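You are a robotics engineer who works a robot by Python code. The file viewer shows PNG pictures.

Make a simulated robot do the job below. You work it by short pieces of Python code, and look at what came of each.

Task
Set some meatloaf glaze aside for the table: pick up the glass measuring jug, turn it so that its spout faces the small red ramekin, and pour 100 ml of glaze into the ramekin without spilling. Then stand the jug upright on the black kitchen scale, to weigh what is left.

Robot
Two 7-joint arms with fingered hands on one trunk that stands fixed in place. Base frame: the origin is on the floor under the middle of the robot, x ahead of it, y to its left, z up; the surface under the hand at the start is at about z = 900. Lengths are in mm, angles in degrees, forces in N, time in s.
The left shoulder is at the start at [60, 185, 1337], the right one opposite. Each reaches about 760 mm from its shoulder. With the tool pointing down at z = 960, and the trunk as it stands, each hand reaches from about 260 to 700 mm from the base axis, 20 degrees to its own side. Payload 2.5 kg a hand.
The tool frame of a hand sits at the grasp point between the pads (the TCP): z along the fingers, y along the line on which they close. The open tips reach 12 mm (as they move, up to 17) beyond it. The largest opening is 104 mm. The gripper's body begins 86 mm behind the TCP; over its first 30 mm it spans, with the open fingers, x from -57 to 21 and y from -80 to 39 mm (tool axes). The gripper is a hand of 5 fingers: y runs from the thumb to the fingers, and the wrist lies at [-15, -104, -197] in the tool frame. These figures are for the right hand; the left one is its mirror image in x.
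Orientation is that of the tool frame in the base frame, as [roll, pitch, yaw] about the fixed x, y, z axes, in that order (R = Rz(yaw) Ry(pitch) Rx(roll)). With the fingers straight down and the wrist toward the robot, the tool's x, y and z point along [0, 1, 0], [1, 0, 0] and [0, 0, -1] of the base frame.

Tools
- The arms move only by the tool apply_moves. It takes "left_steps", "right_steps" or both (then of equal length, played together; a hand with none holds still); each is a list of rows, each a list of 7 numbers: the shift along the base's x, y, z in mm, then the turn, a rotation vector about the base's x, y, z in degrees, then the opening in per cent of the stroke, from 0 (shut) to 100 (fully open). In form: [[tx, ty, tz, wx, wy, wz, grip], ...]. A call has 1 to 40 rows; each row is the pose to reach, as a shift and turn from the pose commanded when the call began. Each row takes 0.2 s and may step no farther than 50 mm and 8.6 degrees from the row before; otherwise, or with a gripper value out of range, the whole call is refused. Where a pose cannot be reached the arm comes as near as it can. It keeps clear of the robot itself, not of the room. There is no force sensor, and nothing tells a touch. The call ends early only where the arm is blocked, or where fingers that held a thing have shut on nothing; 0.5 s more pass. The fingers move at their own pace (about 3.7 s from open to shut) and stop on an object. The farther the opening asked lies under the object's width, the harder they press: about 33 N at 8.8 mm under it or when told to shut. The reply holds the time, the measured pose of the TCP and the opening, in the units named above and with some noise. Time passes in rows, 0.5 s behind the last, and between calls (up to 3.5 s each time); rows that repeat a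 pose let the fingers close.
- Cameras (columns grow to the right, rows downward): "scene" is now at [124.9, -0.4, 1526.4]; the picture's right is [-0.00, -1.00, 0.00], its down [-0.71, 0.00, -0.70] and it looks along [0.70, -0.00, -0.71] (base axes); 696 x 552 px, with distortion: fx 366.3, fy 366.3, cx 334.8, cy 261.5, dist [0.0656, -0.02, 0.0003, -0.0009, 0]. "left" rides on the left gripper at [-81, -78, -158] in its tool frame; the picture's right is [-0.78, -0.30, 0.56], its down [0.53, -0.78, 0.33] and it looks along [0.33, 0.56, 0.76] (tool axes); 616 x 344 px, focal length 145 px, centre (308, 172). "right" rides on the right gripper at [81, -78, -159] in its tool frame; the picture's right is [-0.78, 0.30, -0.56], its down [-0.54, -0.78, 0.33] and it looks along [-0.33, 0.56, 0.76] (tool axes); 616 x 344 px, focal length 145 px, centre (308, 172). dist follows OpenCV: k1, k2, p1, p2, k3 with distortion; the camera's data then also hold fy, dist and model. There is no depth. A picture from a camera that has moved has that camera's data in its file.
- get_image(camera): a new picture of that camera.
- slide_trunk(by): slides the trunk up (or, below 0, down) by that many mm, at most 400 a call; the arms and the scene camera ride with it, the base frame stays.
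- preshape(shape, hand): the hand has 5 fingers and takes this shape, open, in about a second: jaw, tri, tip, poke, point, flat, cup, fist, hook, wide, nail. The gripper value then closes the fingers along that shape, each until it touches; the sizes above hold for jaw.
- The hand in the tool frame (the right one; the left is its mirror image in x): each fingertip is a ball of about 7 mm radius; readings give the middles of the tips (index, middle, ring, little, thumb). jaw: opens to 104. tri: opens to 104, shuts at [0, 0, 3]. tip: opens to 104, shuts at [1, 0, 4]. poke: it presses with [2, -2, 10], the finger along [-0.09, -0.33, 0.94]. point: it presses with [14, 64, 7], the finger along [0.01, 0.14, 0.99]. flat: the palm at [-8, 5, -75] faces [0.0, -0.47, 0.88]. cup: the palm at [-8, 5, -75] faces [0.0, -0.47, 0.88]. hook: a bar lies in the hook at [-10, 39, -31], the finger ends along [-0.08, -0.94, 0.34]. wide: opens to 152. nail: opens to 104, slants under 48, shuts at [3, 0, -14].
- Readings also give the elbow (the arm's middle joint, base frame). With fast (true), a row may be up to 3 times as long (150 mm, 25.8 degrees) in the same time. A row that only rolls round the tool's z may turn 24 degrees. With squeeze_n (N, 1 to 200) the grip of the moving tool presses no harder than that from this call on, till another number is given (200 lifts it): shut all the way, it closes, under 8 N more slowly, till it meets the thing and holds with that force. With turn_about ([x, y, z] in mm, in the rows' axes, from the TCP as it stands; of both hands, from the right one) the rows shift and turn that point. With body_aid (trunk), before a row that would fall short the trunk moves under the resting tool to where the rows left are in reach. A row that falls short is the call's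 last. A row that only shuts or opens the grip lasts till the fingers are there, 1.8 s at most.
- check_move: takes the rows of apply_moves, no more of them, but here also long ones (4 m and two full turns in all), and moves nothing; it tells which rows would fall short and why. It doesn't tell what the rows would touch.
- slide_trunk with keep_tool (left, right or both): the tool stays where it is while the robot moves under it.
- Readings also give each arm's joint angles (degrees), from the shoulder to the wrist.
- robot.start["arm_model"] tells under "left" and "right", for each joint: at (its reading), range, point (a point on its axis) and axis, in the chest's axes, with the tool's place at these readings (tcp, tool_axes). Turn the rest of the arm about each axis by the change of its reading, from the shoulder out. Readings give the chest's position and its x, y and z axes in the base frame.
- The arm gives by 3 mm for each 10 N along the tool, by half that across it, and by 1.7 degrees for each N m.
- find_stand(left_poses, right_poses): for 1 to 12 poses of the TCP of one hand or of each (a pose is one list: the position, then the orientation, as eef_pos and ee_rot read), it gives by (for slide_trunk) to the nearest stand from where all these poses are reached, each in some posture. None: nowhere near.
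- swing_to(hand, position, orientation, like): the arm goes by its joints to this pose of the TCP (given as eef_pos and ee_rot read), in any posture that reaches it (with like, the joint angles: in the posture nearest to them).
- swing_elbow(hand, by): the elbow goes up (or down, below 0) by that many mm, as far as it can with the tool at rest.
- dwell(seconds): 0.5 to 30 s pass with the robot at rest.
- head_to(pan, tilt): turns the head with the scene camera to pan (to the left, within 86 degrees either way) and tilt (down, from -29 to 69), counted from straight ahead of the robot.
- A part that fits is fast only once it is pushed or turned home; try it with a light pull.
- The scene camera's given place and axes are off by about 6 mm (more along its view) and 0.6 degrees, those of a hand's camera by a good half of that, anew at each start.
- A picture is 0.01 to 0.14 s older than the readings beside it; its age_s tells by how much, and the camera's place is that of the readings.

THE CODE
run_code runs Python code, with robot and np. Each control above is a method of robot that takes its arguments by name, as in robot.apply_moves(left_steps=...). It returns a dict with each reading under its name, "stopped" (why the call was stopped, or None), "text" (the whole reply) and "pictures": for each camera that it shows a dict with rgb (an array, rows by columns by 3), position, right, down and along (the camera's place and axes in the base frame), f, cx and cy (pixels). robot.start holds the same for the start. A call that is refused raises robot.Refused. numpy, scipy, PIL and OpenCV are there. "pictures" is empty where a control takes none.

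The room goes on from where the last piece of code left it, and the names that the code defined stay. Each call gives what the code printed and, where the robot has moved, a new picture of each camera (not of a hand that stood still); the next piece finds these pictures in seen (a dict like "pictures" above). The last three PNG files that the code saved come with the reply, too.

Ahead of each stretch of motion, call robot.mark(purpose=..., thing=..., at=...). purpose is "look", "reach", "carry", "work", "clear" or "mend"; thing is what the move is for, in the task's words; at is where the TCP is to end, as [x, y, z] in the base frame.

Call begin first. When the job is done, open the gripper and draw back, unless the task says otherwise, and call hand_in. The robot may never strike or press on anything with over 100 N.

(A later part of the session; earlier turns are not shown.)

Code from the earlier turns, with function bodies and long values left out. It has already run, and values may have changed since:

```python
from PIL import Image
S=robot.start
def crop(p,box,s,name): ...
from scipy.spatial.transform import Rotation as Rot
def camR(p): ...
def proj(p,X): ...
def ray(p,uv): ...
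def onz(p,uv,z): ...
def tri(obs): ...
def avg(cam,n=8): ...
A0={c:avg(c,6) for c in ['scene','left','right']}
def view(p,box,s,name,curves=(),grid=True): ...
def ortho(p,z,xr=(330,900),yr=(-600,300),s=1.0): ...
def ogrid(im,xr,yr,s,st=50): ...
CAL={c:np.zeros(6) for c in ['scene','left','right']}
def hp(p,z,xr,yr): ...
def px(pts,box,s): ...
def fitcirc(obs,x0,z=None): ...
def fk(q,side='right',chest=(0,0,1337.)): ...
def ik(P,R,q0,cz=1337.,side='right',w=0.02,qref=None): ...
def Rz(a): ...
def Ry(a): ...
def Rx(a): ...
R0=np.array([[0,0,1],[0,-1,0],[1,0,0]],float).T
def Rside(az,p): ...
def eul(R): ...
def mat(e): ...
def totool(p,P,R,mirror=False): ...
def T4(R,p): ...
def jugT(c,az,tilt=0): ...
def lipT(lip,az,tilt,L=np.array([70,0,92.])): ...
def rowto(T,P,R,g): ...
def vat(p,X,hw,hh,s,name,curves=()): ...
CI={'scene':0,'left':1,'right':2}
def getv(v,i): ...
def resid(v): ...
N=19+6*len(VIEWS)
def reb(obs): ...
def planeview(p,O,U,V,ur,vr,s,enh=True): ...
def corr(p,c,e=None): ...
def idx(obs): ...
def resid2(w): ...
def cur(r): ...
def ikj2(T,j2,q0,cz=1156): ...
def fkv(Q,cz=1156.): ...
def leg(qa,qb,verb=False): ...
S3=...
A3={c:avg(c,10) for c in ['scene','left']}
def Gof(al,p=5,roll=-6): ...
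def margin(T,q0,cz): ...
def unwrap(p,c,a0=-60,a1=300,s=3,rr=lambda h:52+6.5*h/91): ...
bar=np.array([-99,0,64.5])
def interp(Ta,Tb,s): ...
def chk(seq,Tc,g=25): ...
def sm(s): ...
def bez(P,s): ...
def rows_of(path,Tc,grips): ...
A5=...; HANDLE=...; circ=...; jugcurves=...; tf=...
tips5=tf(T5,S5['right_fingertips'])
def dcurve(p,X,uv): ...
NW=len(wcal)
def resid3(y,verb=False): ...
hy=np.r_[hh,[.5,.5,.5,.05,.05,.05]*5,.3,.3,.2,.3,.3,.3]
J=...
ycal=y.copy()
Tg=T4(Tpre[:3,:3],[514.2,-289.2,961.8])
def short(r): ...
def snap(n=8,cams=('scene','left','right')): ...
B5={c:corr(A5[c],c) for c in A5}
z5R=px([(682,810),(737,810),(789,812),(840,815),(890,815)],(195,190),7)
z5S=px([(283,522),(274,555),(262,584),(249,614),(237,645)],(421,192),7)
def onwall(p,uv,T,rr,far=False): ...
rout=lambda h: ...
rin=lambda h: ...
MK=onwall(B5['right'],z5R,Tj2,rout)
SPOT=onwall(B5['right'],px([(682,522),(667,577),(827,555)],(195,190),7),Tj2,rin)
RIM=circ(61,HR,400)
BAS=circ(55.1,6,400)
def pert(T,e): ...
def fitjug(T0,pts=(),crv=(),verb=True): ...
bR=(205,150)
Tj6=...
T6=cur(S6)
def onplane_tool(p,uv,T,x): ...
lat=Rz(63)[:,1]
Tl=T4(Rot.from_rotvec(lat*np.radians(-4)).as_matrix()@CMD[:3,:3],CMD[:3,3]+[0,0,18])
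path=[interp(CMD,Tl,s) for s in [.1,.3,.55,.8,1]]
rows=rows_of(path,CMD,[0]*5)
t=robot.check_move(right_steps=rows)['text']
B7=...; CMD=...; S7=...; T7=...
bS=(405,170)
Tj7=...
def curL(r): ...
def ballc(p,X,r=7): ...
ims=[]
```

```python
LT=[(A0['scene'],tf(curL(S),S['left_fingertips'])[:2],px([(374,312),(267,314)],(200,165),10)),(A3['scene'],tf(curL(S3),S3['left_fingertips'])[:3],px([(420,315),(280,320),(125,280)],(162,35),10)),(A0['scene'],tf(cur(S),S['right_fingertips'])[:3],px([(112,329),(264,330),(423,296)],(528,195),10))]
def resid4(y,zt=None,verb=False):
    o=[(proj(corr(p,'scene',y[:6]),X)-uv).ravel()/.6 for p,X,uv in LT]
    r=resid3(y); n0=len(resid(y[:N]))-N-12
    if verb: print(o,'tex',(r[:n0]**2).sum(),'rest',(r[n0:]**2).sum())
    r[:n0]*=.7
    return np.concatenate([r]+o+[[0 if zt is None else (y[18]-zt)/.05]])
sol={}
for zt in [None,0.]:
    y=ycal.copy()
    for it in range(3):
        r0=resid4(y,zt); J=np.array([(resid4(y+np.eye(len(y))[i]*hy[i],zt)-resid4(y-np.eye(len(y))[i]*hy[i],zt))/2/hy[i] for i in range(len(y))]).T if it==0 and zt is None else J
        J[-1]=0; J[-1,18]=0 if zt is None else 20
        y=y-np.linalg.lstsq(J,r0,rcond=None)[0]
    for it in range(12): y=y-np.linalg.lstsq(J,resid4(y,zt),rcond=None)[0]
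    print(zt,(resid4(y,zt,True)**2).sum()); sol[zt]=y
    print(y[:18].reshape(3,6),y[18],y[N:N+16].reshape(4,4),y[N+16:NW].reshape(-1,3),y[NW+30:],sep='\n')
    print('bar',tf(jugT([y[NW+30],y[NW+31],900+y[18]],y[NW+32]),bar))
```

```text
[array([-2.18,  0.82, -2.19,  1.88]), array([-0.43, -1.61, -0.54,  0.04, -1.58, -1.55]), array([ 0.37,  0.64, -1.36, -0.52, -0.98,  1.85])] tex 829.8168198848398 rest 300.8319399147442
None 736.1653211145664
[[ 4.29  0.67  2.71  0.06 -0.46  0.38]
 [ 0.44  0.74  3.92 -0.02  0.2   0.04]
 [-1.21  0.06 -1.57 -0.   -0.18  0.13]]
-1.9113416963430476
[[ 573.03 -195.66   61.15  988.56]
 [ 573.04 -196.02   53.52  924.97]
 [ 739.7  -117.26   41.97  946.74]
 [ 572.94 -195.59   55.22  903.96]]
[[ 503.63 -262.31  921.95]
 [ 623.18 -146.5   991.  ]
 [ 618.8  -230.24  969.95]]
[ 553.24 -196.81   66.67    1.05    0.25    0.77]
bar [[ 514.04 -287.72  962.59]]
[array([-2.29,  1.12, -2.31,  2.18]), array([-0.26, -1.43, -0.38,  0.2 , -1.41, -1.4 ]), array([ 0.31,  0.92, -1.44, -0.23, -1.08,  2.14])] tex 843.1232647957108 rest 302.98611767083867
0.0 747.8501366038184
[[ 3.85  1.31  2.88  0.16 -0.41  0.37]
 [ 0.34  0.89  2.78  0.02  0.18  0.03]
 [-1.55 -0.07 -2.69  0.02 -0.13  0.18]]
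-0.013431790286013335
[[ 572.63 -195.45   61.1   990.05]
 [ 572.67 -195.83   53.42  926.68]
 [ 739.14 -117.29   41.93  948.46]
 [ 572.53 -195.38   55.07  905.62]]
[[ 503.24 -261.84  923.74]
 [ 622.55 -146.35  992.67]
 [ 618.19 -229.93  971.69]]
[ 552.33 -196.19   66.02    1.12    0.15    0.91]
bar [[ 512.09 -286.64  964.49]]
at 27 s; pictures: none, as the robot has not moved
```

```python
y=(sol[None]+sol[0.])/2; ycal=y.copy()
for c,i in CI.items(): CAL[c]=y[6*i:6*i+6].copy()
ZT=900+y[18]; RC=np.array([y[N+8],y[N+9],y[N+11]]); JC2=np.array([y[NW+30],y[NW+31],ZT]); SP2=y[NW+32]; Tj2=jugT(JC2,SP2)
B5={c:corr(A5[c],c) for c in A5}
MK=onwall(B5['right'],z5R,Tj2,rout); SPOT=onwall(B5['right'],px([(682,522),(667,577),(827,555)],(195,190),7),Tj2,rin)
print(MK,onwall(B5['scene'],z5S,Tj2,rout),RC,ZT)
print('give',np.degrees(Rot.from_matrix(CMD[:3,:3].T@T7[:3,:3]).as_rotvec()),np.degrees(Rot.from_matrix(Tg[:3,:3].T@T6[:3,:3]).as_rotvec()))
pv=np.array([0,3,-13.]); PV=tf(CMD,pv)[0]
def about(T,P,R,d=(0,0,0)): return T4(R@T[:3,:3],P+R@(T[:3,3]-P)+d)
lat=Rz(61)[:,1]; n=12; path=[]
Rend=Rz(61)@Ry(-24)@Rside(-88,4); Rmid=Rz(61)@Ry(-10)@Rside(-88,4)
rv=Rot.from_matrix(Rmid@CMD[:3,:3].T).as_rotvec()
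for k in range(1,n+1):
    s=k/n; path.append(about(CMD,PV,Rot.from_rotvec(lat*np.radians(-14*sm((s-.4)/.6))).as_matrix()@Rot.from_rotvec(rv*sm(s/.75)).as_matrix()))
q7=np.array(S7['right_joint angles']); print([float(round(margin(T,q7,1157)[0][7],1)) for T in path], tf(path[6],[-15,-104,-197]),tf(path[-1],[-15,-104,-197]))
rows=rows_of(path,CMD,[0]*n); t=robot.check_move(right_steps=rows)['text']; print(t)
if t.startswith('every'):
    robot.mark(purpose='mend',thing='grip on the glass measuring jug',at=[float(x) for x in path[-1][:3,3]])
    S8=robot.apply_moves(right_steps=rows); short(S8); CMD=path[-1].copy()
    B8=snap(); T8=cur(S8); cv=jugcurves(Tj7)
    view(B8['scene'],(405,170,565,300),7,'a.png',cv); view(B8['right'],(225,150,425,344),6,'b.png',cv)
```

```text
[[-10.75  58.66  58.22]
 [-10.83  57.92  48.35]
 [-10.68  57.22  38.26]
 [-10.39  56.51  27.62]
 [-10.45  55.69  16.6 ]] [[-12.42  58.36  58.74]
 [-12.88  57.48  48.1 ]
 [-12.52  56.85  38.29]
 [-12.01  56.19  27.83]
 [-11.75  55.43  16.75]] [ 739.42 -117.27  947.6 ] 899.0376132566855
give [-0.23 -0.05  0.2 ] [0.07 0.33 0.16]
[12.1, 5.7, 6.0, 5.2, 4.8, 4.9, 5.5, 6.4, 7.3, 8.1, 8.7, 8.9] [[ 375.09 -120.31  998.92]] [[ 381.36 -119.16 1018.58]]
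every row is in reach
right fingertips at the last pose, as now bent (base frame): [[516.0, -300.0, 985.0], [518.0, -290.0, 970.0], [514.0, -288.0, 954.0], [508.0, -274.0, 942.0], [515.0, -290.0, 979.0]]
{'stopped': None, 'time': 30.0, 'right_eef_pos': [512.9, -294.2, 979.3], 'right_ee_rot': [-96.5, -66.1, -109.9], 'right_width': 0.0, 'right_fingertips': [[6.8, 0.7, 2.4], [-10.8, -2.0, 4.8], [-27.1, 6.7, 1.6], [-42.0, 0.9, -12.1], [-3.0, -2.6, 0.1]], 'right_joint angles': [96.9, 31.2, -129.2, 104.7, 37.9, -111.9, -111.5], 'right_elbow': [300.5, -308.9, 1168.7], 'chest position': [-1.3, 0.4, 1153.6]}
at 30 s; pictures: scene, right, a.png, b.png
```

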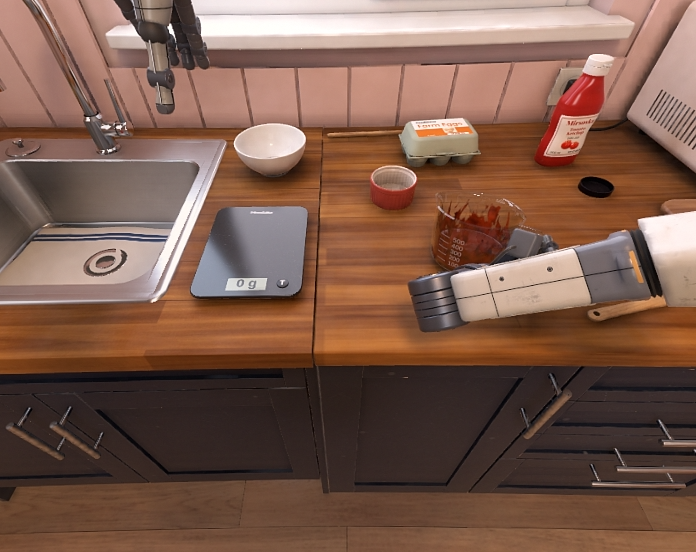

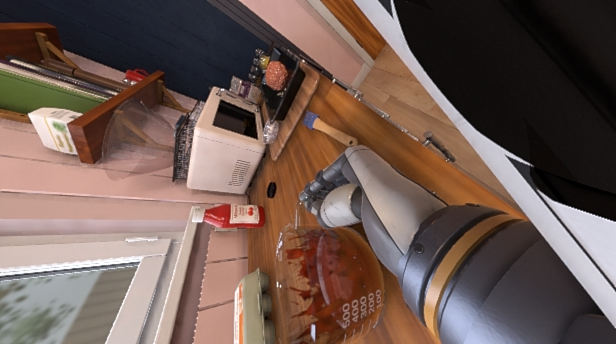

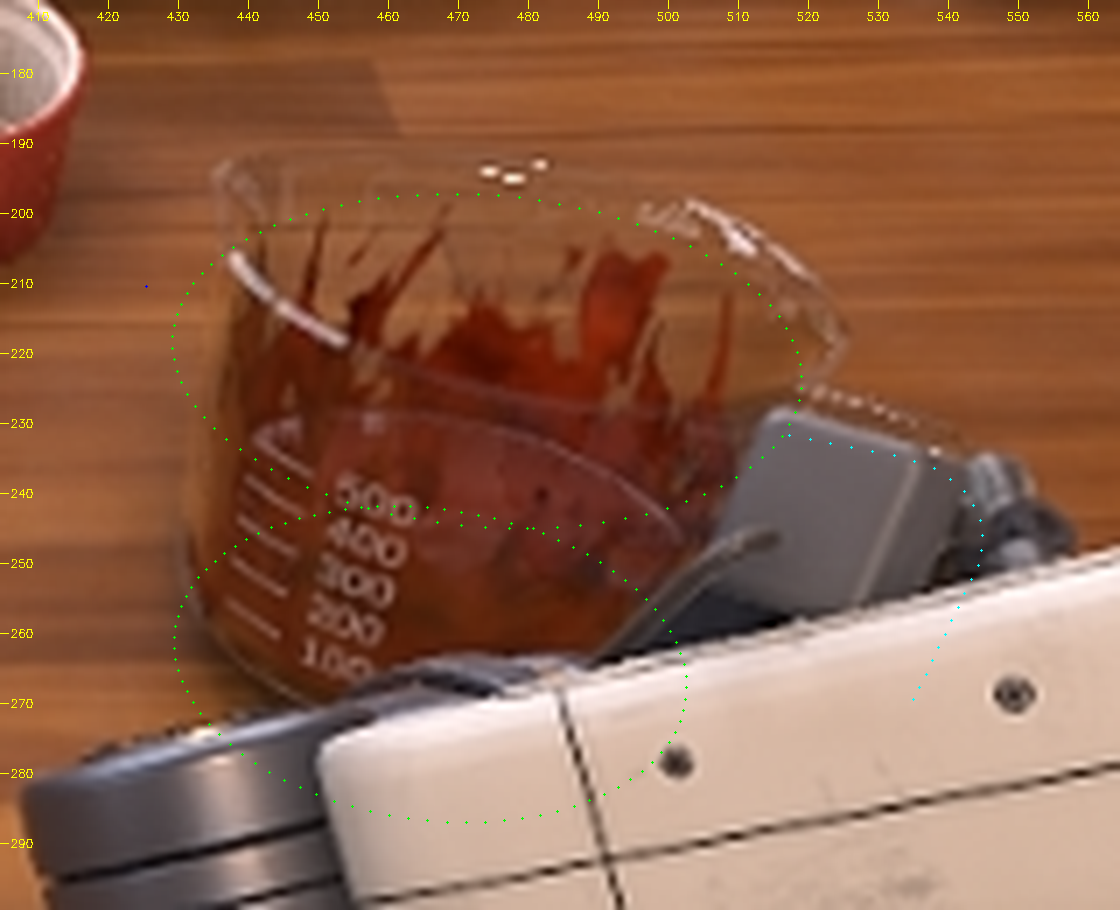

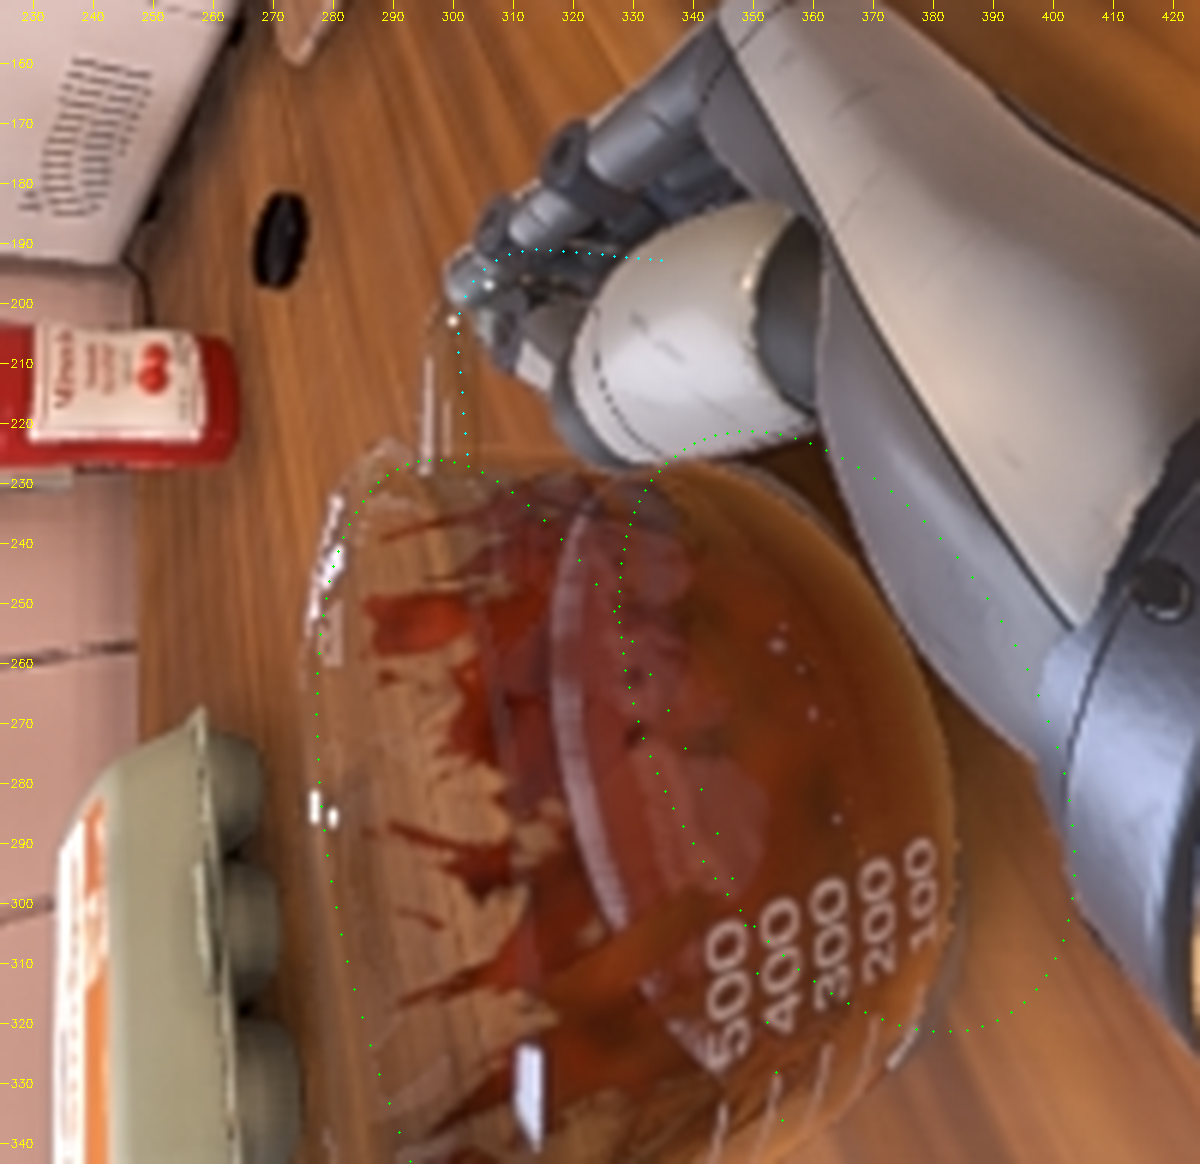

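```python
bS=(405,170); bR=(225,150)
Tj8=fitjug(Tj7,[(B8['right'],np.r_[MK,SPOT[1:]],px([(727,941),(780,917),(830,896),(876,875),(921,856),(635,738),(777,645)],bR,6),.5),(B8['scene'],MK[:4],px([(402,513),(392,553),(380,593),(369,632)],bS,7),.6)],
 [(B8['scene'],RIM,px([(540,165),(700,207),(770,245),(825,300),(838,350),(760,408),(640,412),(500,392),(330,335),(255,288)],bS,7),.9),(B8['scene'],BAS,px([(185,560),(210,635),(290,695)],bS,7),1.2),(B8['right'],BAS,px([(770,485),(850,575),(925,710),(957,860),(940,990)],bR,6),1.5),(B8['right'],RIM,px([(335,520),(315,620),(316,806),(500,730),(522,900),(530,1090)],bR,6),1.2)])
print(tf(np.linalg.inv(T8)@Tj8,HANDLE[6:])); print(tf(Tj8,circ(52,0))[:,2].min())
G8=np.linalg.inv(Tj8)@T8; print(G8)
cv=jugcurves(Tj8)
view(B8['scene'],(405,170,565,300),7,'a.png',cv); view(B8['right'],(225,150,425,344),6,'b.png',cv); view(B8['left'],(440,40,616,180),6,'c.png',cv)
```

```text
jug [ 552.67 -213.07  911.08] az,tilt,roll [45.91  5.15 10.46] rms 0.89 sd [0.88 0.7  0.94 0.45 0.63 0.96]
[[ 13.15 -21.    -9.78]
 [ 14.18 -17.67 -11.03]
 [ 14.07 -14.28 -12.31]
 [ 13.42 -10.86 -13.58]
 [ 11.86  -7.78 -14.73]
 [  9.82  -4.89 -15.81]
 [  7.32  -2.4  -16.73]
 [  4.32  -0.36 -17.49]
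 [  1.2    1.47 -18.16]
 [ -2.24   2.78 -18.64]
 [ -5.67   4.09 -19.12]
 [ -9.11   5.4  -19.59]
 [-12.54   6.71 -20.07]
 [-15.97   8.02 -20.55]
 [-19.41   9.33 -21.02]
 [-22.84  10.64 -21.5 ]
 [-26.27  11.95 -21.98]
 [-29.71  13.26 -22.45]
 [-33.14  14.57 -22.93]]
900.584638828518
[[ -0.45  -0.84   0.32 -91.71]
 [ -0.    -0.35  -0.94 -16.48]
 [  0.89  -0.42   0.15  64.3 ]
 [  0.     0.     0.     1.  ]]
at 30 s; pictures: a.png, b.png, c.png
```

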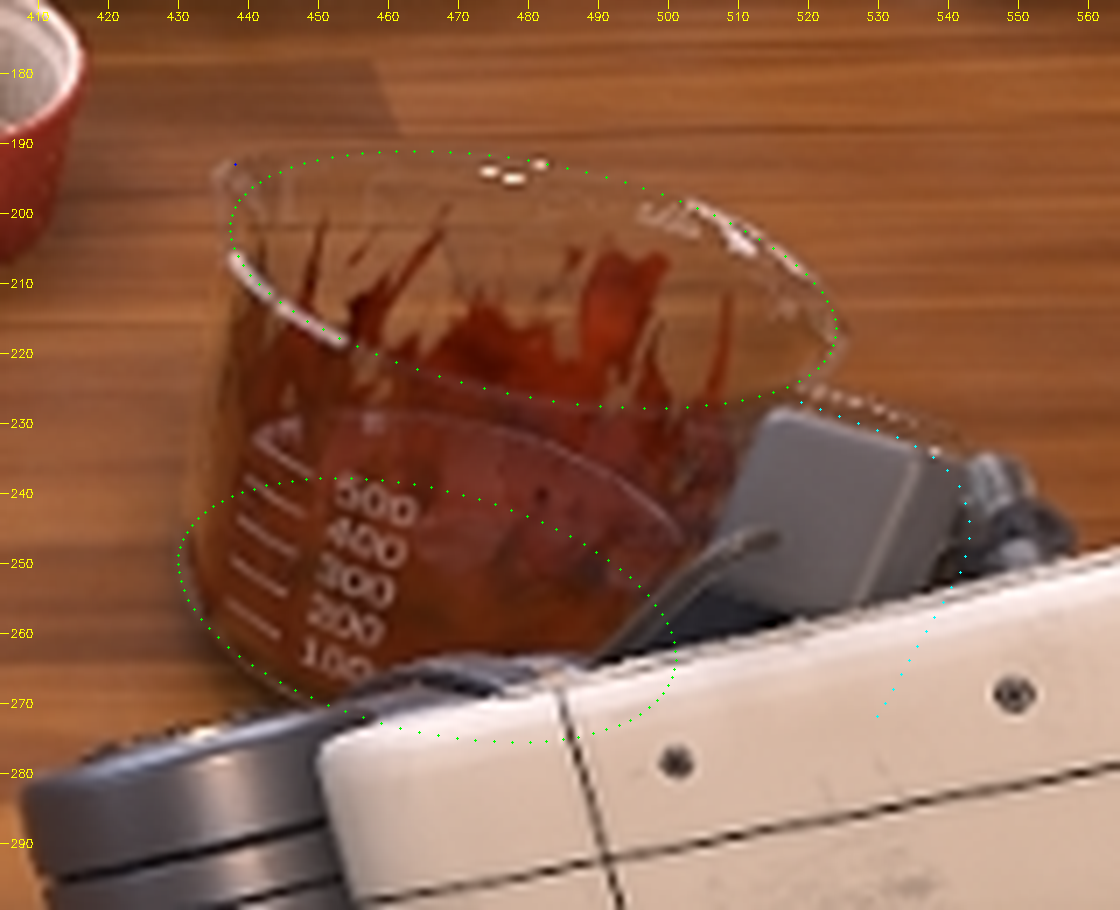

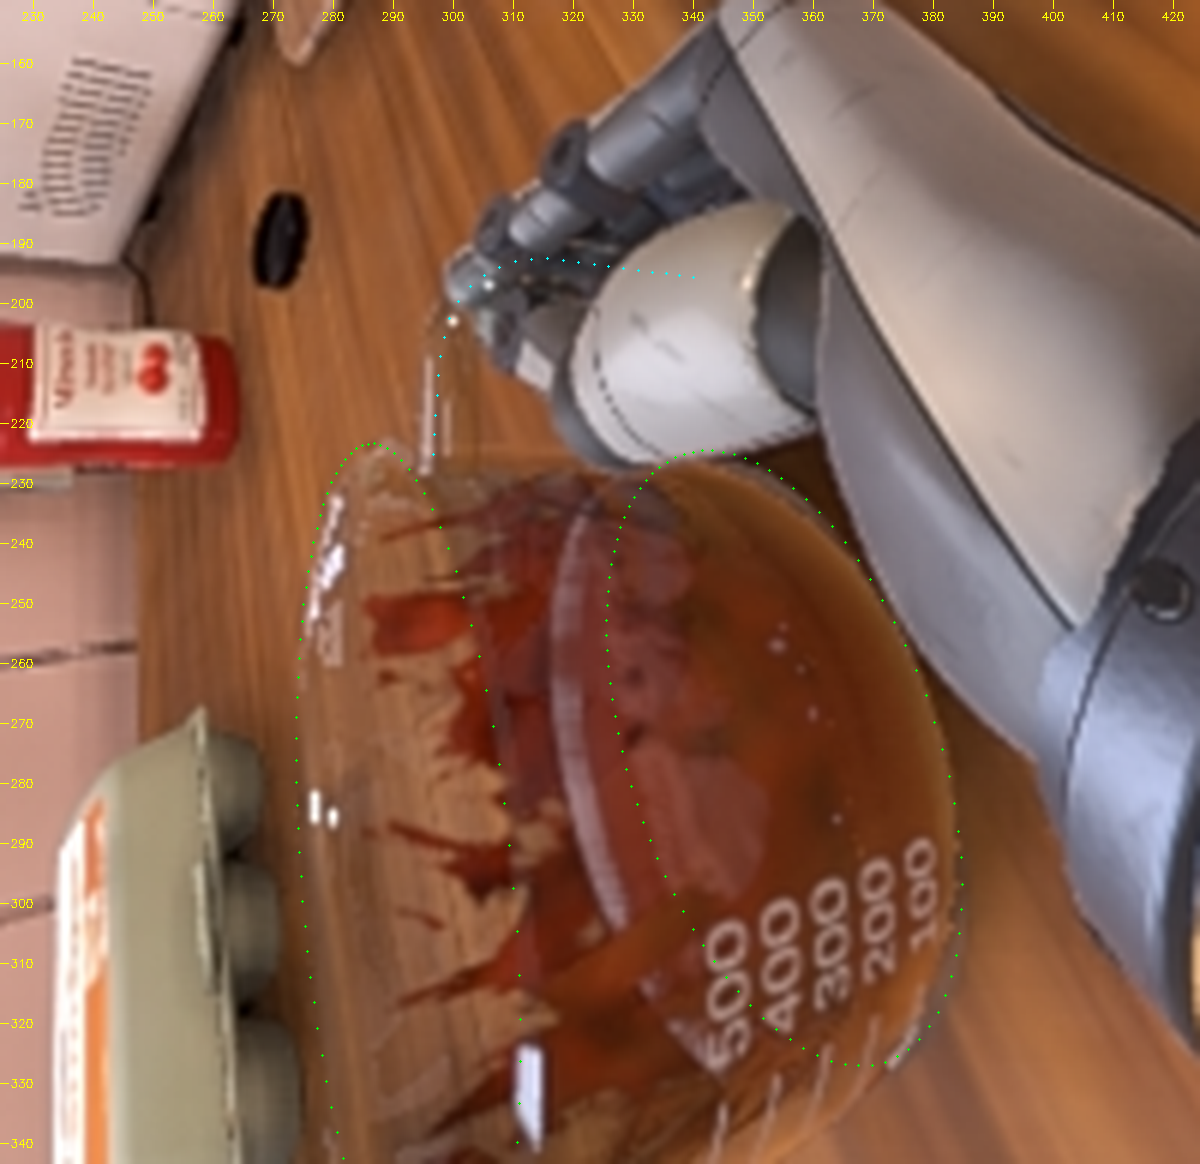

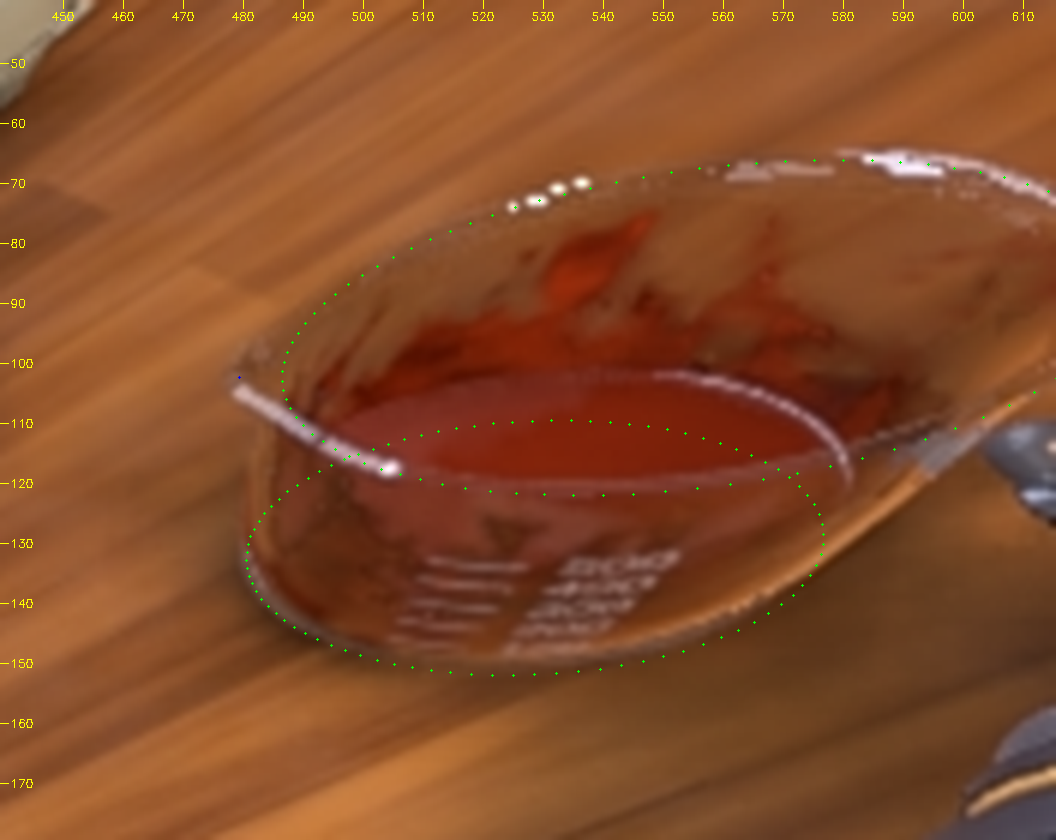

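```python
def Gwall(phi,p,k=12,h=70):
    R=Rz(phi)@Ry(4)@Rz(90)@Ry(p)@R0@Rx(k)     # y outward, z toward the handle and down
    c=Rz(phi)@[(rin(h)+rout(h))/2,0,h]
    return T4(R,c-R@[0,0,3])
print(Gwall(165,35),tf(Gwall(165,35),[[0,-15,-22],[0,-30,-55],[-15,-104,-197],[81,-78,-159]]))
seedP=[np.array([90,22,-140,55,-20,-60,-170.]),np.array([80,22,-120,45,-70,-40,-120.])]
def bestm(T,cz,seeds=seedP):
    o=[margin(T,s,cz) for s in seeds]; o=[x for x,e in o if e<.3]
    return max(o,key=lambda x:x[7]) if o else np.r_[np.zeros(7),-99]
np.set_printoptions(precision=1)
for p_ in [25,35,45]:
    Gw=Gwall(165,p_)
    for cz in [1080,1155,1230]:
        print(p_,cz,[(azp,[int(bestm(lipT(RC+[0,0,hz]-Rz(azp)[:,0]*18,azp,t)@Gw,cz)[7]) for t,hz in [(40,35),(66,22)]]) for azp in [80,90,100,110,120,130,140]])
Tu=T4(CMD[:3,:3],CMD[:3,3]+[0,0,120]); Tu=about(Tu,Tu[:3,3],Rz(40),(50,0,0)); ax=Tu[:3,:3]@[0,.602,.7985]
seq=[Tu]+[about(Tu,tf(Tu,[-15,-104,-197])[0],Rot.from_rotvec(ax*np.radians(a)).as_matrix()) for a in range(45,361,45)]
print(chk(seq,CMD))
```

```text
[[ -0.2   -0.98   0.03 -56.81]
 [ -0.54   0.09  -0.84  17.71]
 [  0.82  -0.19  -0.55  71.64]
 [  0.     0.     0.     1.  ]] [[-42.81  34.85  86.44]
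 [-29.14  61.21 107.24]
 [ 41.96 181.91 186.25]
 [ -1.87 100.54 239.11]]
25 1080 [(80, [-18, -30]), (90, [-10, -20]), (100, [-7, -14]), (110, [-4, -8]), (120, [0, -1]), (130, [16, 10]), (140, [-99, -99])]
25 1155 [(80, [-12, -29]), (90, [-6, -18]), (100, [-3, -12]), (110, [0, -6]), (120, [6, 1]), (130, [-99, 14]), (140, [-99, -99])]
25 1230 [(80, [-16, -99]), (90, [-6, -99]), (100, [-1, -12]), (110, [3, -3]), (120, [-99, -99]), (130, [-99, -99]), (140, [-99, -99])]
35 1080 [(80, [-34, -99]), (90, [-29, -35]), (100, [-25, -23]), (110, [-18, -17]), (120, [-14, -11]), (130, [-13, -3]), (140, [-99, 11])]
35 1155 [(80, [-29, -99]), (90, [-22, -33]), (100, [-16, -21]), (110, [-11, -14]), (120, [-8, -8]), (130, [-99, 0]), (140, [-99, -99])]
35 1230 [(80, [-99, -99]), (90, [-22, -99]), (100, [-13, -99]), (110, [-10, -14]), (120, [-99, -6]), (130, [-99, -99]), (140, [-99, -99])]
45 1080 [(80, [-99, -99]), (90, [-51, -99]), (100, [-48, -43]), (110, [-48, -31]), (120, [-52, -21]), (130, [-99, -14]), (140, [-99, -5])]
45 1155 [(80, [-99, -99]), (90, [-45, -99]), (100, [-39, -42]), (110, [-37, -26]), (120, [-38, -18]), (130, [-99, -11]), (140, [-99, -1])]
45 1230 [(80, [-99, -99]), (90, [-99, -99]), (100, [-99, -99]), (110, [-99, -99]), (120, [-99, -24]), (130, [-99, -99]), (140, [-99, -99])]
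right hand would fall short: row 6, 7, 8, 9 (row 6: joint 3, 7 at its end (1 is at the shoulder); short by 7.0 mm and 92.0 degrees; another posture of the arm reaches the last pose; with body_aid the robot looks for a place from which the rows are in reach)
at 30 s; pictures: scene
```

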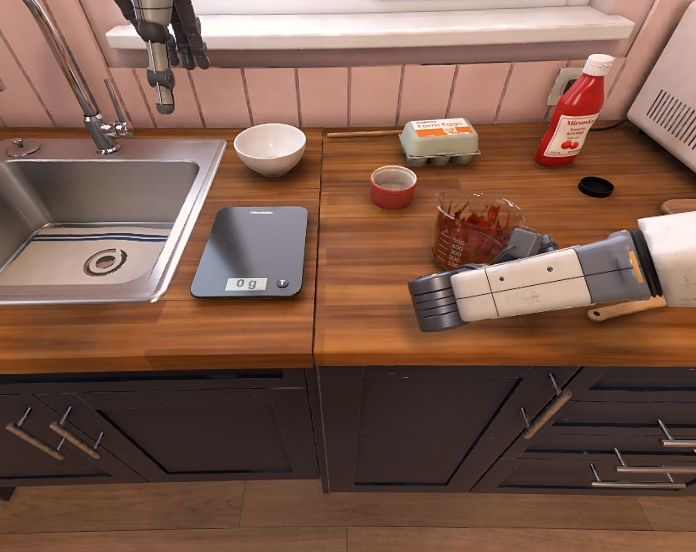

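```python
pv=np.array([0,2,-16.]); PV=tf(CMD,pv)[0]
low=tf(Tj8,circ(52,0)); i=np.argmin(low[:,2]); ax=np.cross(Tj8[:3,2],[0,0,1.]); Rlev=Rot.from_rotvec(ax/np.linalg.norm(ax)*np.arcsin(np.linalg.norm(ax))).as_matrix()
Tflat=about(Tj8,low[i],Rlev); PV2=tf(Tflat@np.linalg.inv(Tj8),PV)[0]; print(Tflat[:3,3],PV,PV2)
PV2[2]=min(PV2[2],966.)
Rn=Rz(47)@Ry(-8)@Rside(-68,4); Tn=T4(Rn,PV2-Rn@pv); print(Tn[:3,3],tf(Tn,[[-58,25,-70],[-58,0,-100],[-50,20,-15]]))
n=7; path=[interp(CMD,Tn,sm(k/n)) for k in range(1,n+1)]+[Tn]
rows=rows_of(path,CMD,[0]*n+[24]); t=robot.check_move(right_steps=rows)['text']; print(t)
if t.startswith('every'):
    robot.mark(purpose='mend',thing='grip on the glass measuring jug',at=[float(x) for x in Tn[:3,3]])
    S9=robot.apply_moves(right_steps=rows); short(S9); CMD=Tn.copy()
    B9=snap(); T9=cur(S9); cv=jugcurves(Tflat)
    view(B9['scene'],(405,170,565,300),7,'a.png',cv); view(B9['right'],(205,150,405,344),6,'b.png',cv); view(B9['left'],(440,50,616,180),6,'c.png',cv)
```

```text
[ 551.7 -212.7  900.6] [ 498.8 -289.4  980.2] [ 485.  -284.8  962.8]
[ 500.7 -288.6  962.7] [[ 428.1 -279.8  903.2]
 [ 408.9 -246.   906.9]
 [ 481.1 -295.6  910.8]]
every row is in reach
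right fingertips at the last pose, as now bent (base frame): [[502.0, -292.0, 969.0], [504.0, -288.0, 952.0], [499.0, -292.0, 935.0], [490.0, -280.0, 921.0], [501.0, -286.0, 960.0]]
{'stopped': None, 'time': 32.8, 'right_eef_pos': [499.6, -287.4, 962.5], 'right_ee_rot': [-95.7, -82.3, -105.3], 'right_width': 24.2, 'right_fingertips': [[5.8, 18.7, 3.8], [-10.5, 20.0, 3.5], [-28.2, 20.1, 0.3], [-43.0, 22.1, -11.7], [-0.2, -19.1, 2.6]], 'right_joint angles': [95.1, 23.5, -142.3, 104.0, 36.0, -115.2, -111.5], 'right_elbow': [311.9, -280.3, 1163.0], 'chest position': [-0.4, 0.2, 1157.6]}
at 33 s; pictures: scene, right, a.png, b.png, c.png
```

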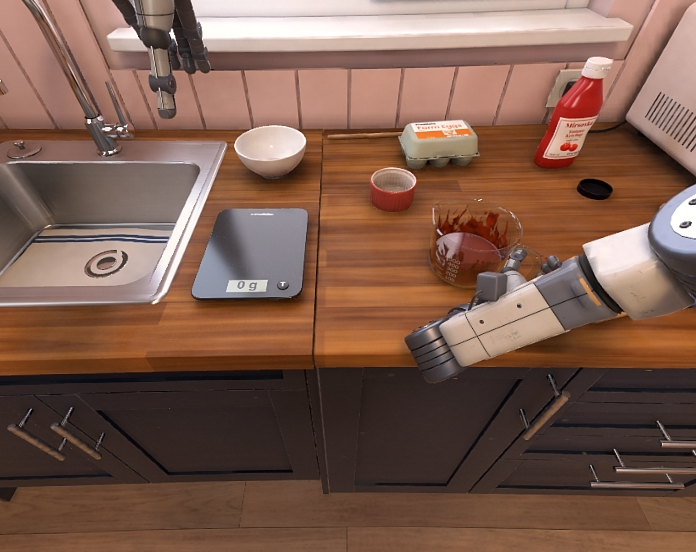

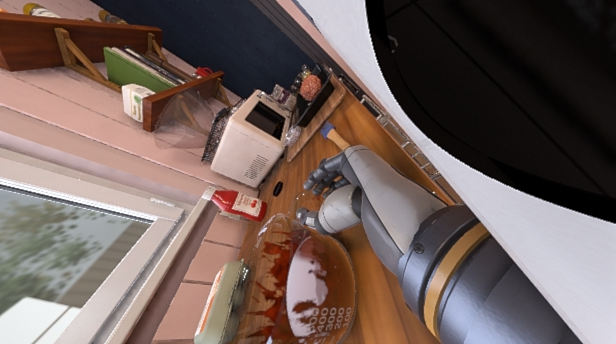

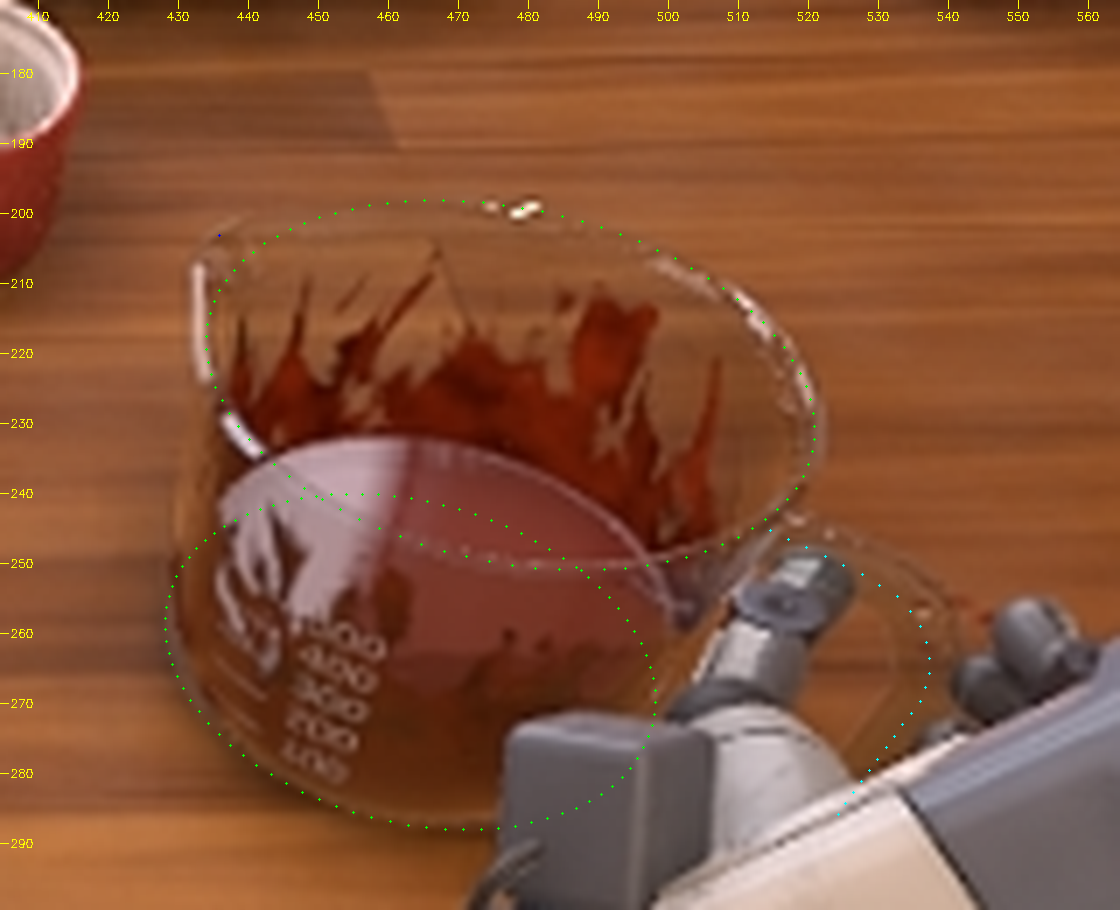

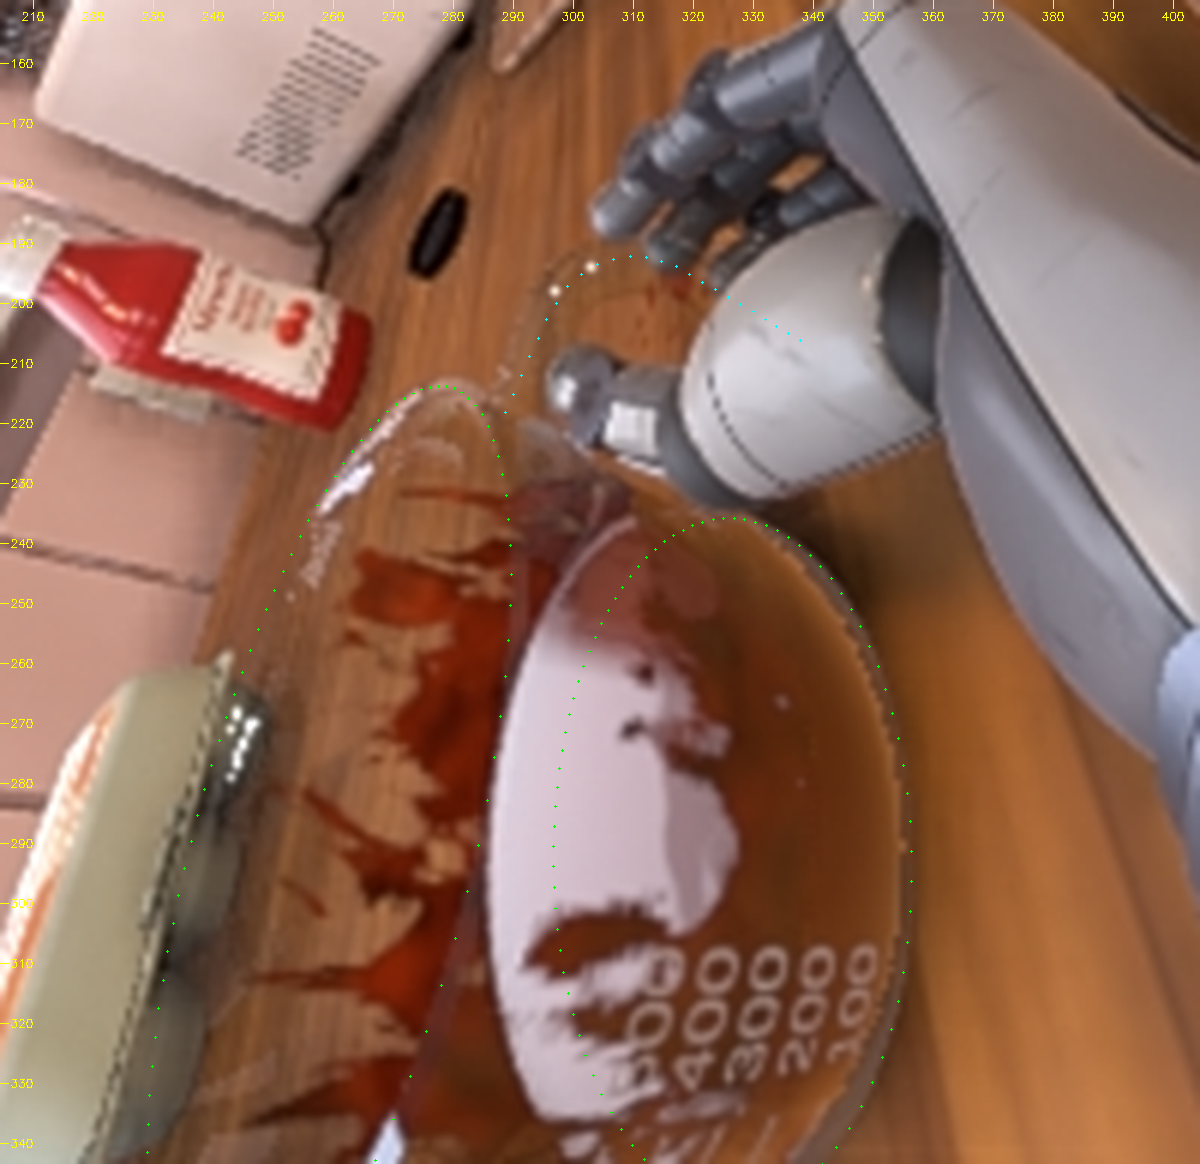

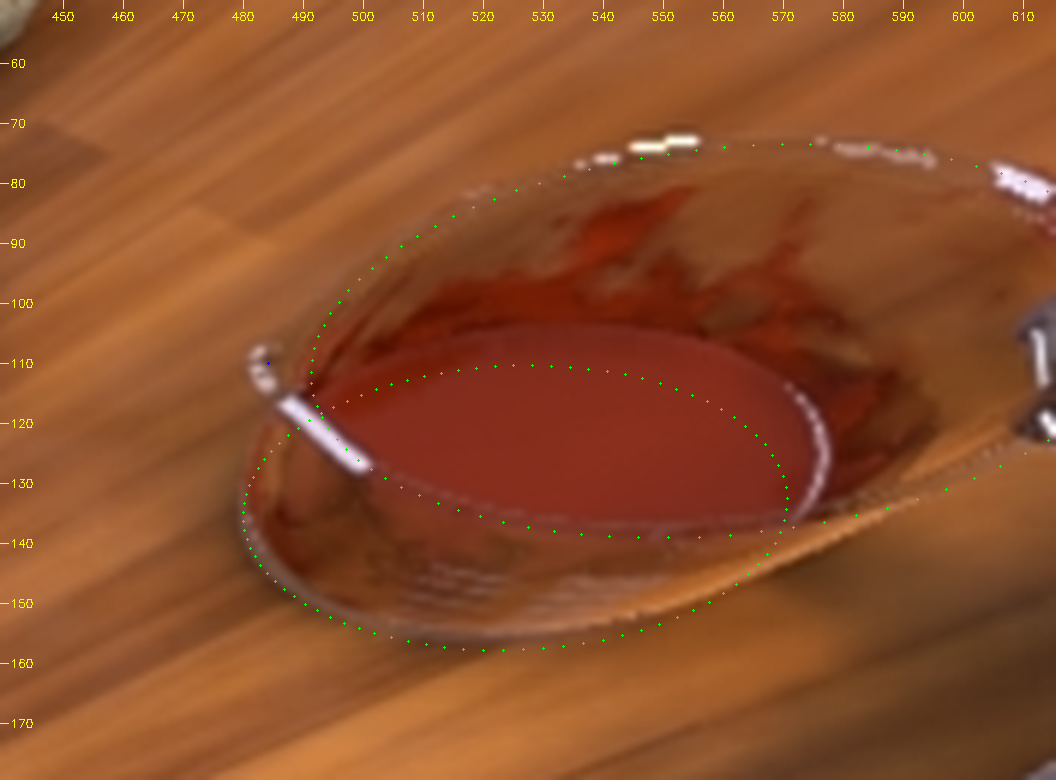

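```python
bS=(405,170); bR=(205,150); bL=(440,50)
Tj9=fitjug(Tflat,[(B9['right'],np.r_[MK[1:],SPOT],px([(717,967),(769,967),(817,966),(861,964),(645,675),(631,729),(783,702)],bR,6),.5),(B9['scene'],MK,px([(371,648),(362,678),(355,709),(344,739),(334,770)],bS,7),.6)],
 [(B9['scene'],RIM,px([(490,206),(525,209),(680,270),(750,305),(805,385),(818,440),(790,505),(650,562),(520,566),(380,530),(243,436)],bS,7),.9),(B9['scene'],BAS,px([(180,670),(240,755),(330,805),(450,828)],bS,7),1.2),(B9['right'],BAS,px([(830,570),(885,700),(906,860),(890,1020),(830,1125)],bR,6),1.5),
 (B9['left'],RIM,px([(480,193),(607,158),(665,144),(880,152),(1020,182),(800,517),(650,528),(500,512),(360,462)],bL,6),.9)])
JC3=np.r_[tf(Tj9,[0,0,50])[0,:2],ZT]; SP3=Rot.from_matrix(Tj9[:3,:3]).as_euler('ZYX',degrees=True)[0]; Tj3=jugT(JC3,SP3)
def Grim(phi=97,beta=24,gam=22,h=57):
    Rd=np.array([[0,1,0],[1,0,0],[0,0,-1]],float).T
    R=Rz(phi+beta+180)@Ry(-gam)@Rd; c=Rz(phi)@[(rin(h)+rout(h))/2,0,h]
    return T4(R,c-R@[0,0,3])
GW=Grim(); TgW=Tj3@GW; print(TgW,tf(GW,[[-15,-104,-197],[81,-78,-159]]))
def handpts(w):
    o=w/2; L=[]
    def chain(ps,rs):
        for a,b,ra,rb in zip(ps[:-1],ps[1:],rs[:-1],rs[1:]):
            for s in np.linspace(0,1,5): L.append(np.r_[np.array(a)*(1-s)+np.array(b)*s,ra*(1-s)+rb*s])
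    for x,xb,dz,dy in [(6,11,0,0),(-11,-8,0,0),(-27,-28,-4,1),(-42,-47,-16,3)]: chain([(x,7+o+dy,4+dz),(x,19+.85*o,-9+dz),((x+xb)/2,26+.55*o,-33+dz*.7),(xb,18,-80)],[6.5,7.5,8,11])
    chain([(0,-7-o,3),(0,-17-.8*o,-18),(0,-30-.4*o,-52),(0,-32-.1*o,-80)],[7,9,12,17])
    chain([(-15,0,-90),(-15,-52,-128),(-15,-104,-197)],[20,38,50]); chain([(40,-75,-160),(85,-78,-165)],[15,25])
    return np.array(L)
JP=np.vstack([circ((rin(h)+rout(h))/2,h,100) for h in np.linspace(3,89,22)]); JR=np.r_[np.full(len(JP),2.),np.full(len(HANDLE),5.5)]; JP=np.vstack([JP,HANDLE])
def clear(T,w,Tj):
    H=handpts(w); X=tf(np.linalg.inv(Tj)@T,H[:,:3]); d=np.linalg.norm(X[:,None]-JP[None],axis=2)-JR[None]-H[:,3:4]; return d.min(),int(d.min(1).argmin()//15),(tf(T,H[:,:3])[:,2]-H[:,3]).min()-ZT
print('now',clear(T9,24,Tj3),tf(np.linalg.inv(T9)@Tj3,HANDLE[[14,24]]))
for dz in [0,10,20,30,40,55]: print(dz,clear(T4(TgW[:3,:3],TgW[:3,3]+[0,0,dz]),38,Tj3))
def rows_of(path,Tc,grips):
    out=[]; prev=np.zeros(3)
    for T,g in zip(path,grips):
        r=rowto(T,Tc[:3,3],Tc[:3,:3],g); v=np.array(r[3:6]); n=np.linalg.norm(v)
        if n>1e-6:
            v2=v/n*(n-360)
            if np.linalg.norm(v2-prev)<np.linalg.norm(v-prev): v=v2
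        prev=v; out.append([float(x) for x in list(r[:3])+list(v)+[g]])
    return out
HA=np.array([0,.602,.7985]); HA/=np.linalg.norm(HA)
Tpre=T4(TgW[:3,:3],TgW[:3,3]+[-2,0,58])
psi=min(np.arange(200,330),key=lambda a:Rot.from_matrix(Tpre[:3,:3]@(CMD[:3,:3]@Rot.from_rotvec(HA*np.radians(a)).as_matrix()).T).magnitude())
sw=Rot.from_matrix(Tpre[:3,:3]@(CMD[:3,:3]@Rot.from_rotvec(HA*np.radians(psi)).as_matrix()).T).as_rotvec(); print(psi,np.degrees(sw))
from scipy.interpolate import PchipInterpolator as PC
n=40; vel=np.minimum(1,np.minimum(np.r_[.02,.06,.12,.25,.5,.8,np.ones(34)],np.r_[np.ones(37),.8,.55,.25])); ro=np.cumsum(vel)/vel.sum()
P0_=CMD[:3,3]; bk=-CMD[:3,2]
pos=PC([0,2,5,10,18,28,35,40],[P0_,P0_+bk*12+[0,0,1],P0_+bk*42+[0,-6,10],[455,-285,1015],[465,-275,1065],[480,-225,1065],[497,-188,1045],Tpre[:3,3]]); swf=PC([0,2,5,10,20,40],[0,.08,.3,.55,.85,1])
path=[T4(Rot.from_rotvec(sw*swf(k)).as_matrix()@CMD[:3,:3]@Rot.from_rotvec(HA*np.radians(psi*ro[k-1])).as_matrix(),pos(k)) for k in range(1,n+1)]
grips=[24]*10+list(np.linspace(24,37,10))+[37]*20
q=np.array(S9['right_joint angles']); Tp=CMD
for k,T in enumerate(path):
    x,e=margin(T,q,1157); q=x[:7]
    if k<8 or k%3==0: print(k+1,x,np.array(clear(T,grips[k],Tj3)),round(np.degrees(Rot.from_matrix(T[:3,:3]@Tp[:3,:3].T).magnitude()),1),tf(T,[-15,-104,-197])[0])
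    Tp=T
print(robot.check_move(right_steps=rows_of(path,CMD,grips))['text'])
azp=97; u=Rz(azp)[:,0]
seq=path[1::2]+[TgW,jugT(JC3+[0,0,30],SP3)@GW,jugT([650,-225,950],78,10)@GW,lipT(RC-u*18+[-15,0,65],azp-3,25)@GW]+[lipT(RC-u*18+[0,0,hz],azp,t)@GW for t,hz in [(40,35),(50,25),(60,22),(70,22),(40,40)]]+[jugT([650,-170,985],95,10)@GW,jugT([605,133,940],100)@GW,jugT([605,133,915],100)@GW]
print(robot.check_move(right_steps=rows_of(seq,CMD,[30]*len(seq)))['text'])
```

```text
jug [ 552.7 -214.2  899.2] az,tilt,roll [46.1  0.2  0.1] rms 0.6 sd [0.6 0.7 0.8 0.4 0.5 0.6]
[[   0.2    0.9    0.4  505.7]
 [   1.    -0.2   -0.1 -179.2]
 [   0.     0.4   -0.9  958.8]
 [   0.     0.     0.     1. ]] [[-108.1  196.5  203.5]
 [  -6.1  213.1  178. ]]
now (np.float64(3.505015955099543), 4, np.float64(4.55094770733524)) [[ -1.2   4.1 -15. ]
 [-38.2   6.3 -13.4]]
0 (np.float64(8.77907449088557), 0, np.float64(40.26022857118619))
10 (np.float64(9.866656566329343), 0, np.float64(50.26022857118619))
20 (np.float64(10.504764205776269), 0, np.float64(60.26022857118619))
30 (np.float64(11.949947549968606), 0, np.float64(70.26022857118619))
40 (np.float64(11.434574302572315), 4, np.float64(80.26022857118619))
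55 (np.float64(15.297709440664072), 4, np.float64(95.26022857118619))
250 [26.8 13.1 39. ]
1 [  98.    22.3 -145.4  107.1   38.1 -113.4 -108.7    1.6] [4.  4.  6.3] 1.7 [ 344.8 -122.   968.7]
2 [  98.9   24.  -145.4  110.7   36.5 -113.4 -108.     1.6] [2.6 2.  7.9] 2.3 [ 333.6 -124.9  974.4]
3 [ 100.1   26.6 -145.4  115.9   33.9 -113.4 -107.     1.6] [ 3.3  1.  10.6] 3.4 [ 317.2 -130.3  983. ]
4 [ 101.4   30.5 -145.3  121.9   30.  -113.3 -106.1    1.7] [ 8.   1.  13.7] 4.4 [ 298.3 -137.9  994.1]
5 [ 102.2   34.6 -144.6  126.2   25.6 -112.6 -104.9    2.4] [11.9  1.  15.8] 5.1 [ 285.8 -145.3 1003.9]
6 [ 102.6   38.5 -143.3  128.9   21.9 -111.3 -102.6    3.7] [12.2  1.  18.6] 6.5 [ 280.  -151.4 1013. ]
7 [ 103.3   42.4 -141.7  131.3   18.9 -109.7  -99.2    5.3] [13.  1. 24.] 7.7 [ 275.7 -157.  1023.6]
8 [ 104.2   46.2 -139.8  133.6   16.7 -107.8  -95.9    7.2] [13.3  2.  31.6] 7.7 [ 272.5 -162.  1035.4]
10 [ 105.8   52.2 -135.7  136.9   15.2 -103.9  -88.4    7.1] [14.9  2.  49.1] 7.5 [ 269.5 -168.4 1058. ]
13 [ 106.8   58.  -126.9  139.4   18.   -98.7  -76.1    4.6] [27.2  2.  81.1] 7.5 [ 271.7 -171.  1092.5]
16 [ 107.4   60.8 -117.3  139.6   24.5  -94.4  -62.1    4.4] [ 40.    3.  111.9] 7.4 [ 278.5 -170.7 1127.1]
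19 [ 105.8   60.8 -109.6  137.9   29.3  -91.8  -45.1    6.1] [ 44.7   0.  120.2] 7.3 [ 287.3 -168.  1147.9]
22 [ 103.4   58.4 -102.8  135.3   32.8  -91.8  -26.3    8.7] [ 43.1   0.  130. ] 7.3 [ 297.3 -158.5 1163.4]
25 [101.   55.8 -96.3 132.5  35.7 -92.4  -7.6  11.5] [ 50.   0. 141.] 7.3 [ 306.9 -149.2 1179.1]
28 [ 98.4  54.  -90.3 129.8  37.7 -92.6  10.7  14.2] [ 57.5   0.  148.2] 7.3 [ 315.8 -144.5 1193.2]
31 [ 94.8  52.7 -85.3 127.3  37.8 -92.4  29.4  16.7] [ 59.6   0.  149.4] 7.3 [ 324.8 -142.5 1198.8]
34 [ 90.   52.2 -81.2 125.8  35.9 -91.7  48.8  18.2] [ 47.3   4.  133.7] 7.3 [ 331.9 -143.7 1193.7]
37 [ 84.   53.6 -77.5 126.   32.9 -90.3  68.7  18. ] [ 32.7   4.  117.6] 7.3 [ 333.6 -152.  1181. ]
40 [ 79.1  54.4 -76.7 126.2  29.  -88.5  80.6  17.8] [18.2  4.  98.4] 1.8 [ 334.4 -155.8 1160.5]
every row is in reach
right fingertips at the last pose, as now bent (base frame): [[523.0, -178.0, 1020.0], [520.0, -195.0, 1021.0], [515.0, -211.0, 1024.0], [509.0, -225.0, 1036.0], [486.0, -175.0, 1007.0]]
every row is in reach
right fingertips at the last pose, as now bent (base frame): [[559.0, 132.0, 978.0], [570.0, 120.0, 979.0], [580.0, 106.0, 982.0], [588.0, 93.0, 994.0], [535.0, 104.0, 964.0]]
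at 33 s; pictures: scene
```

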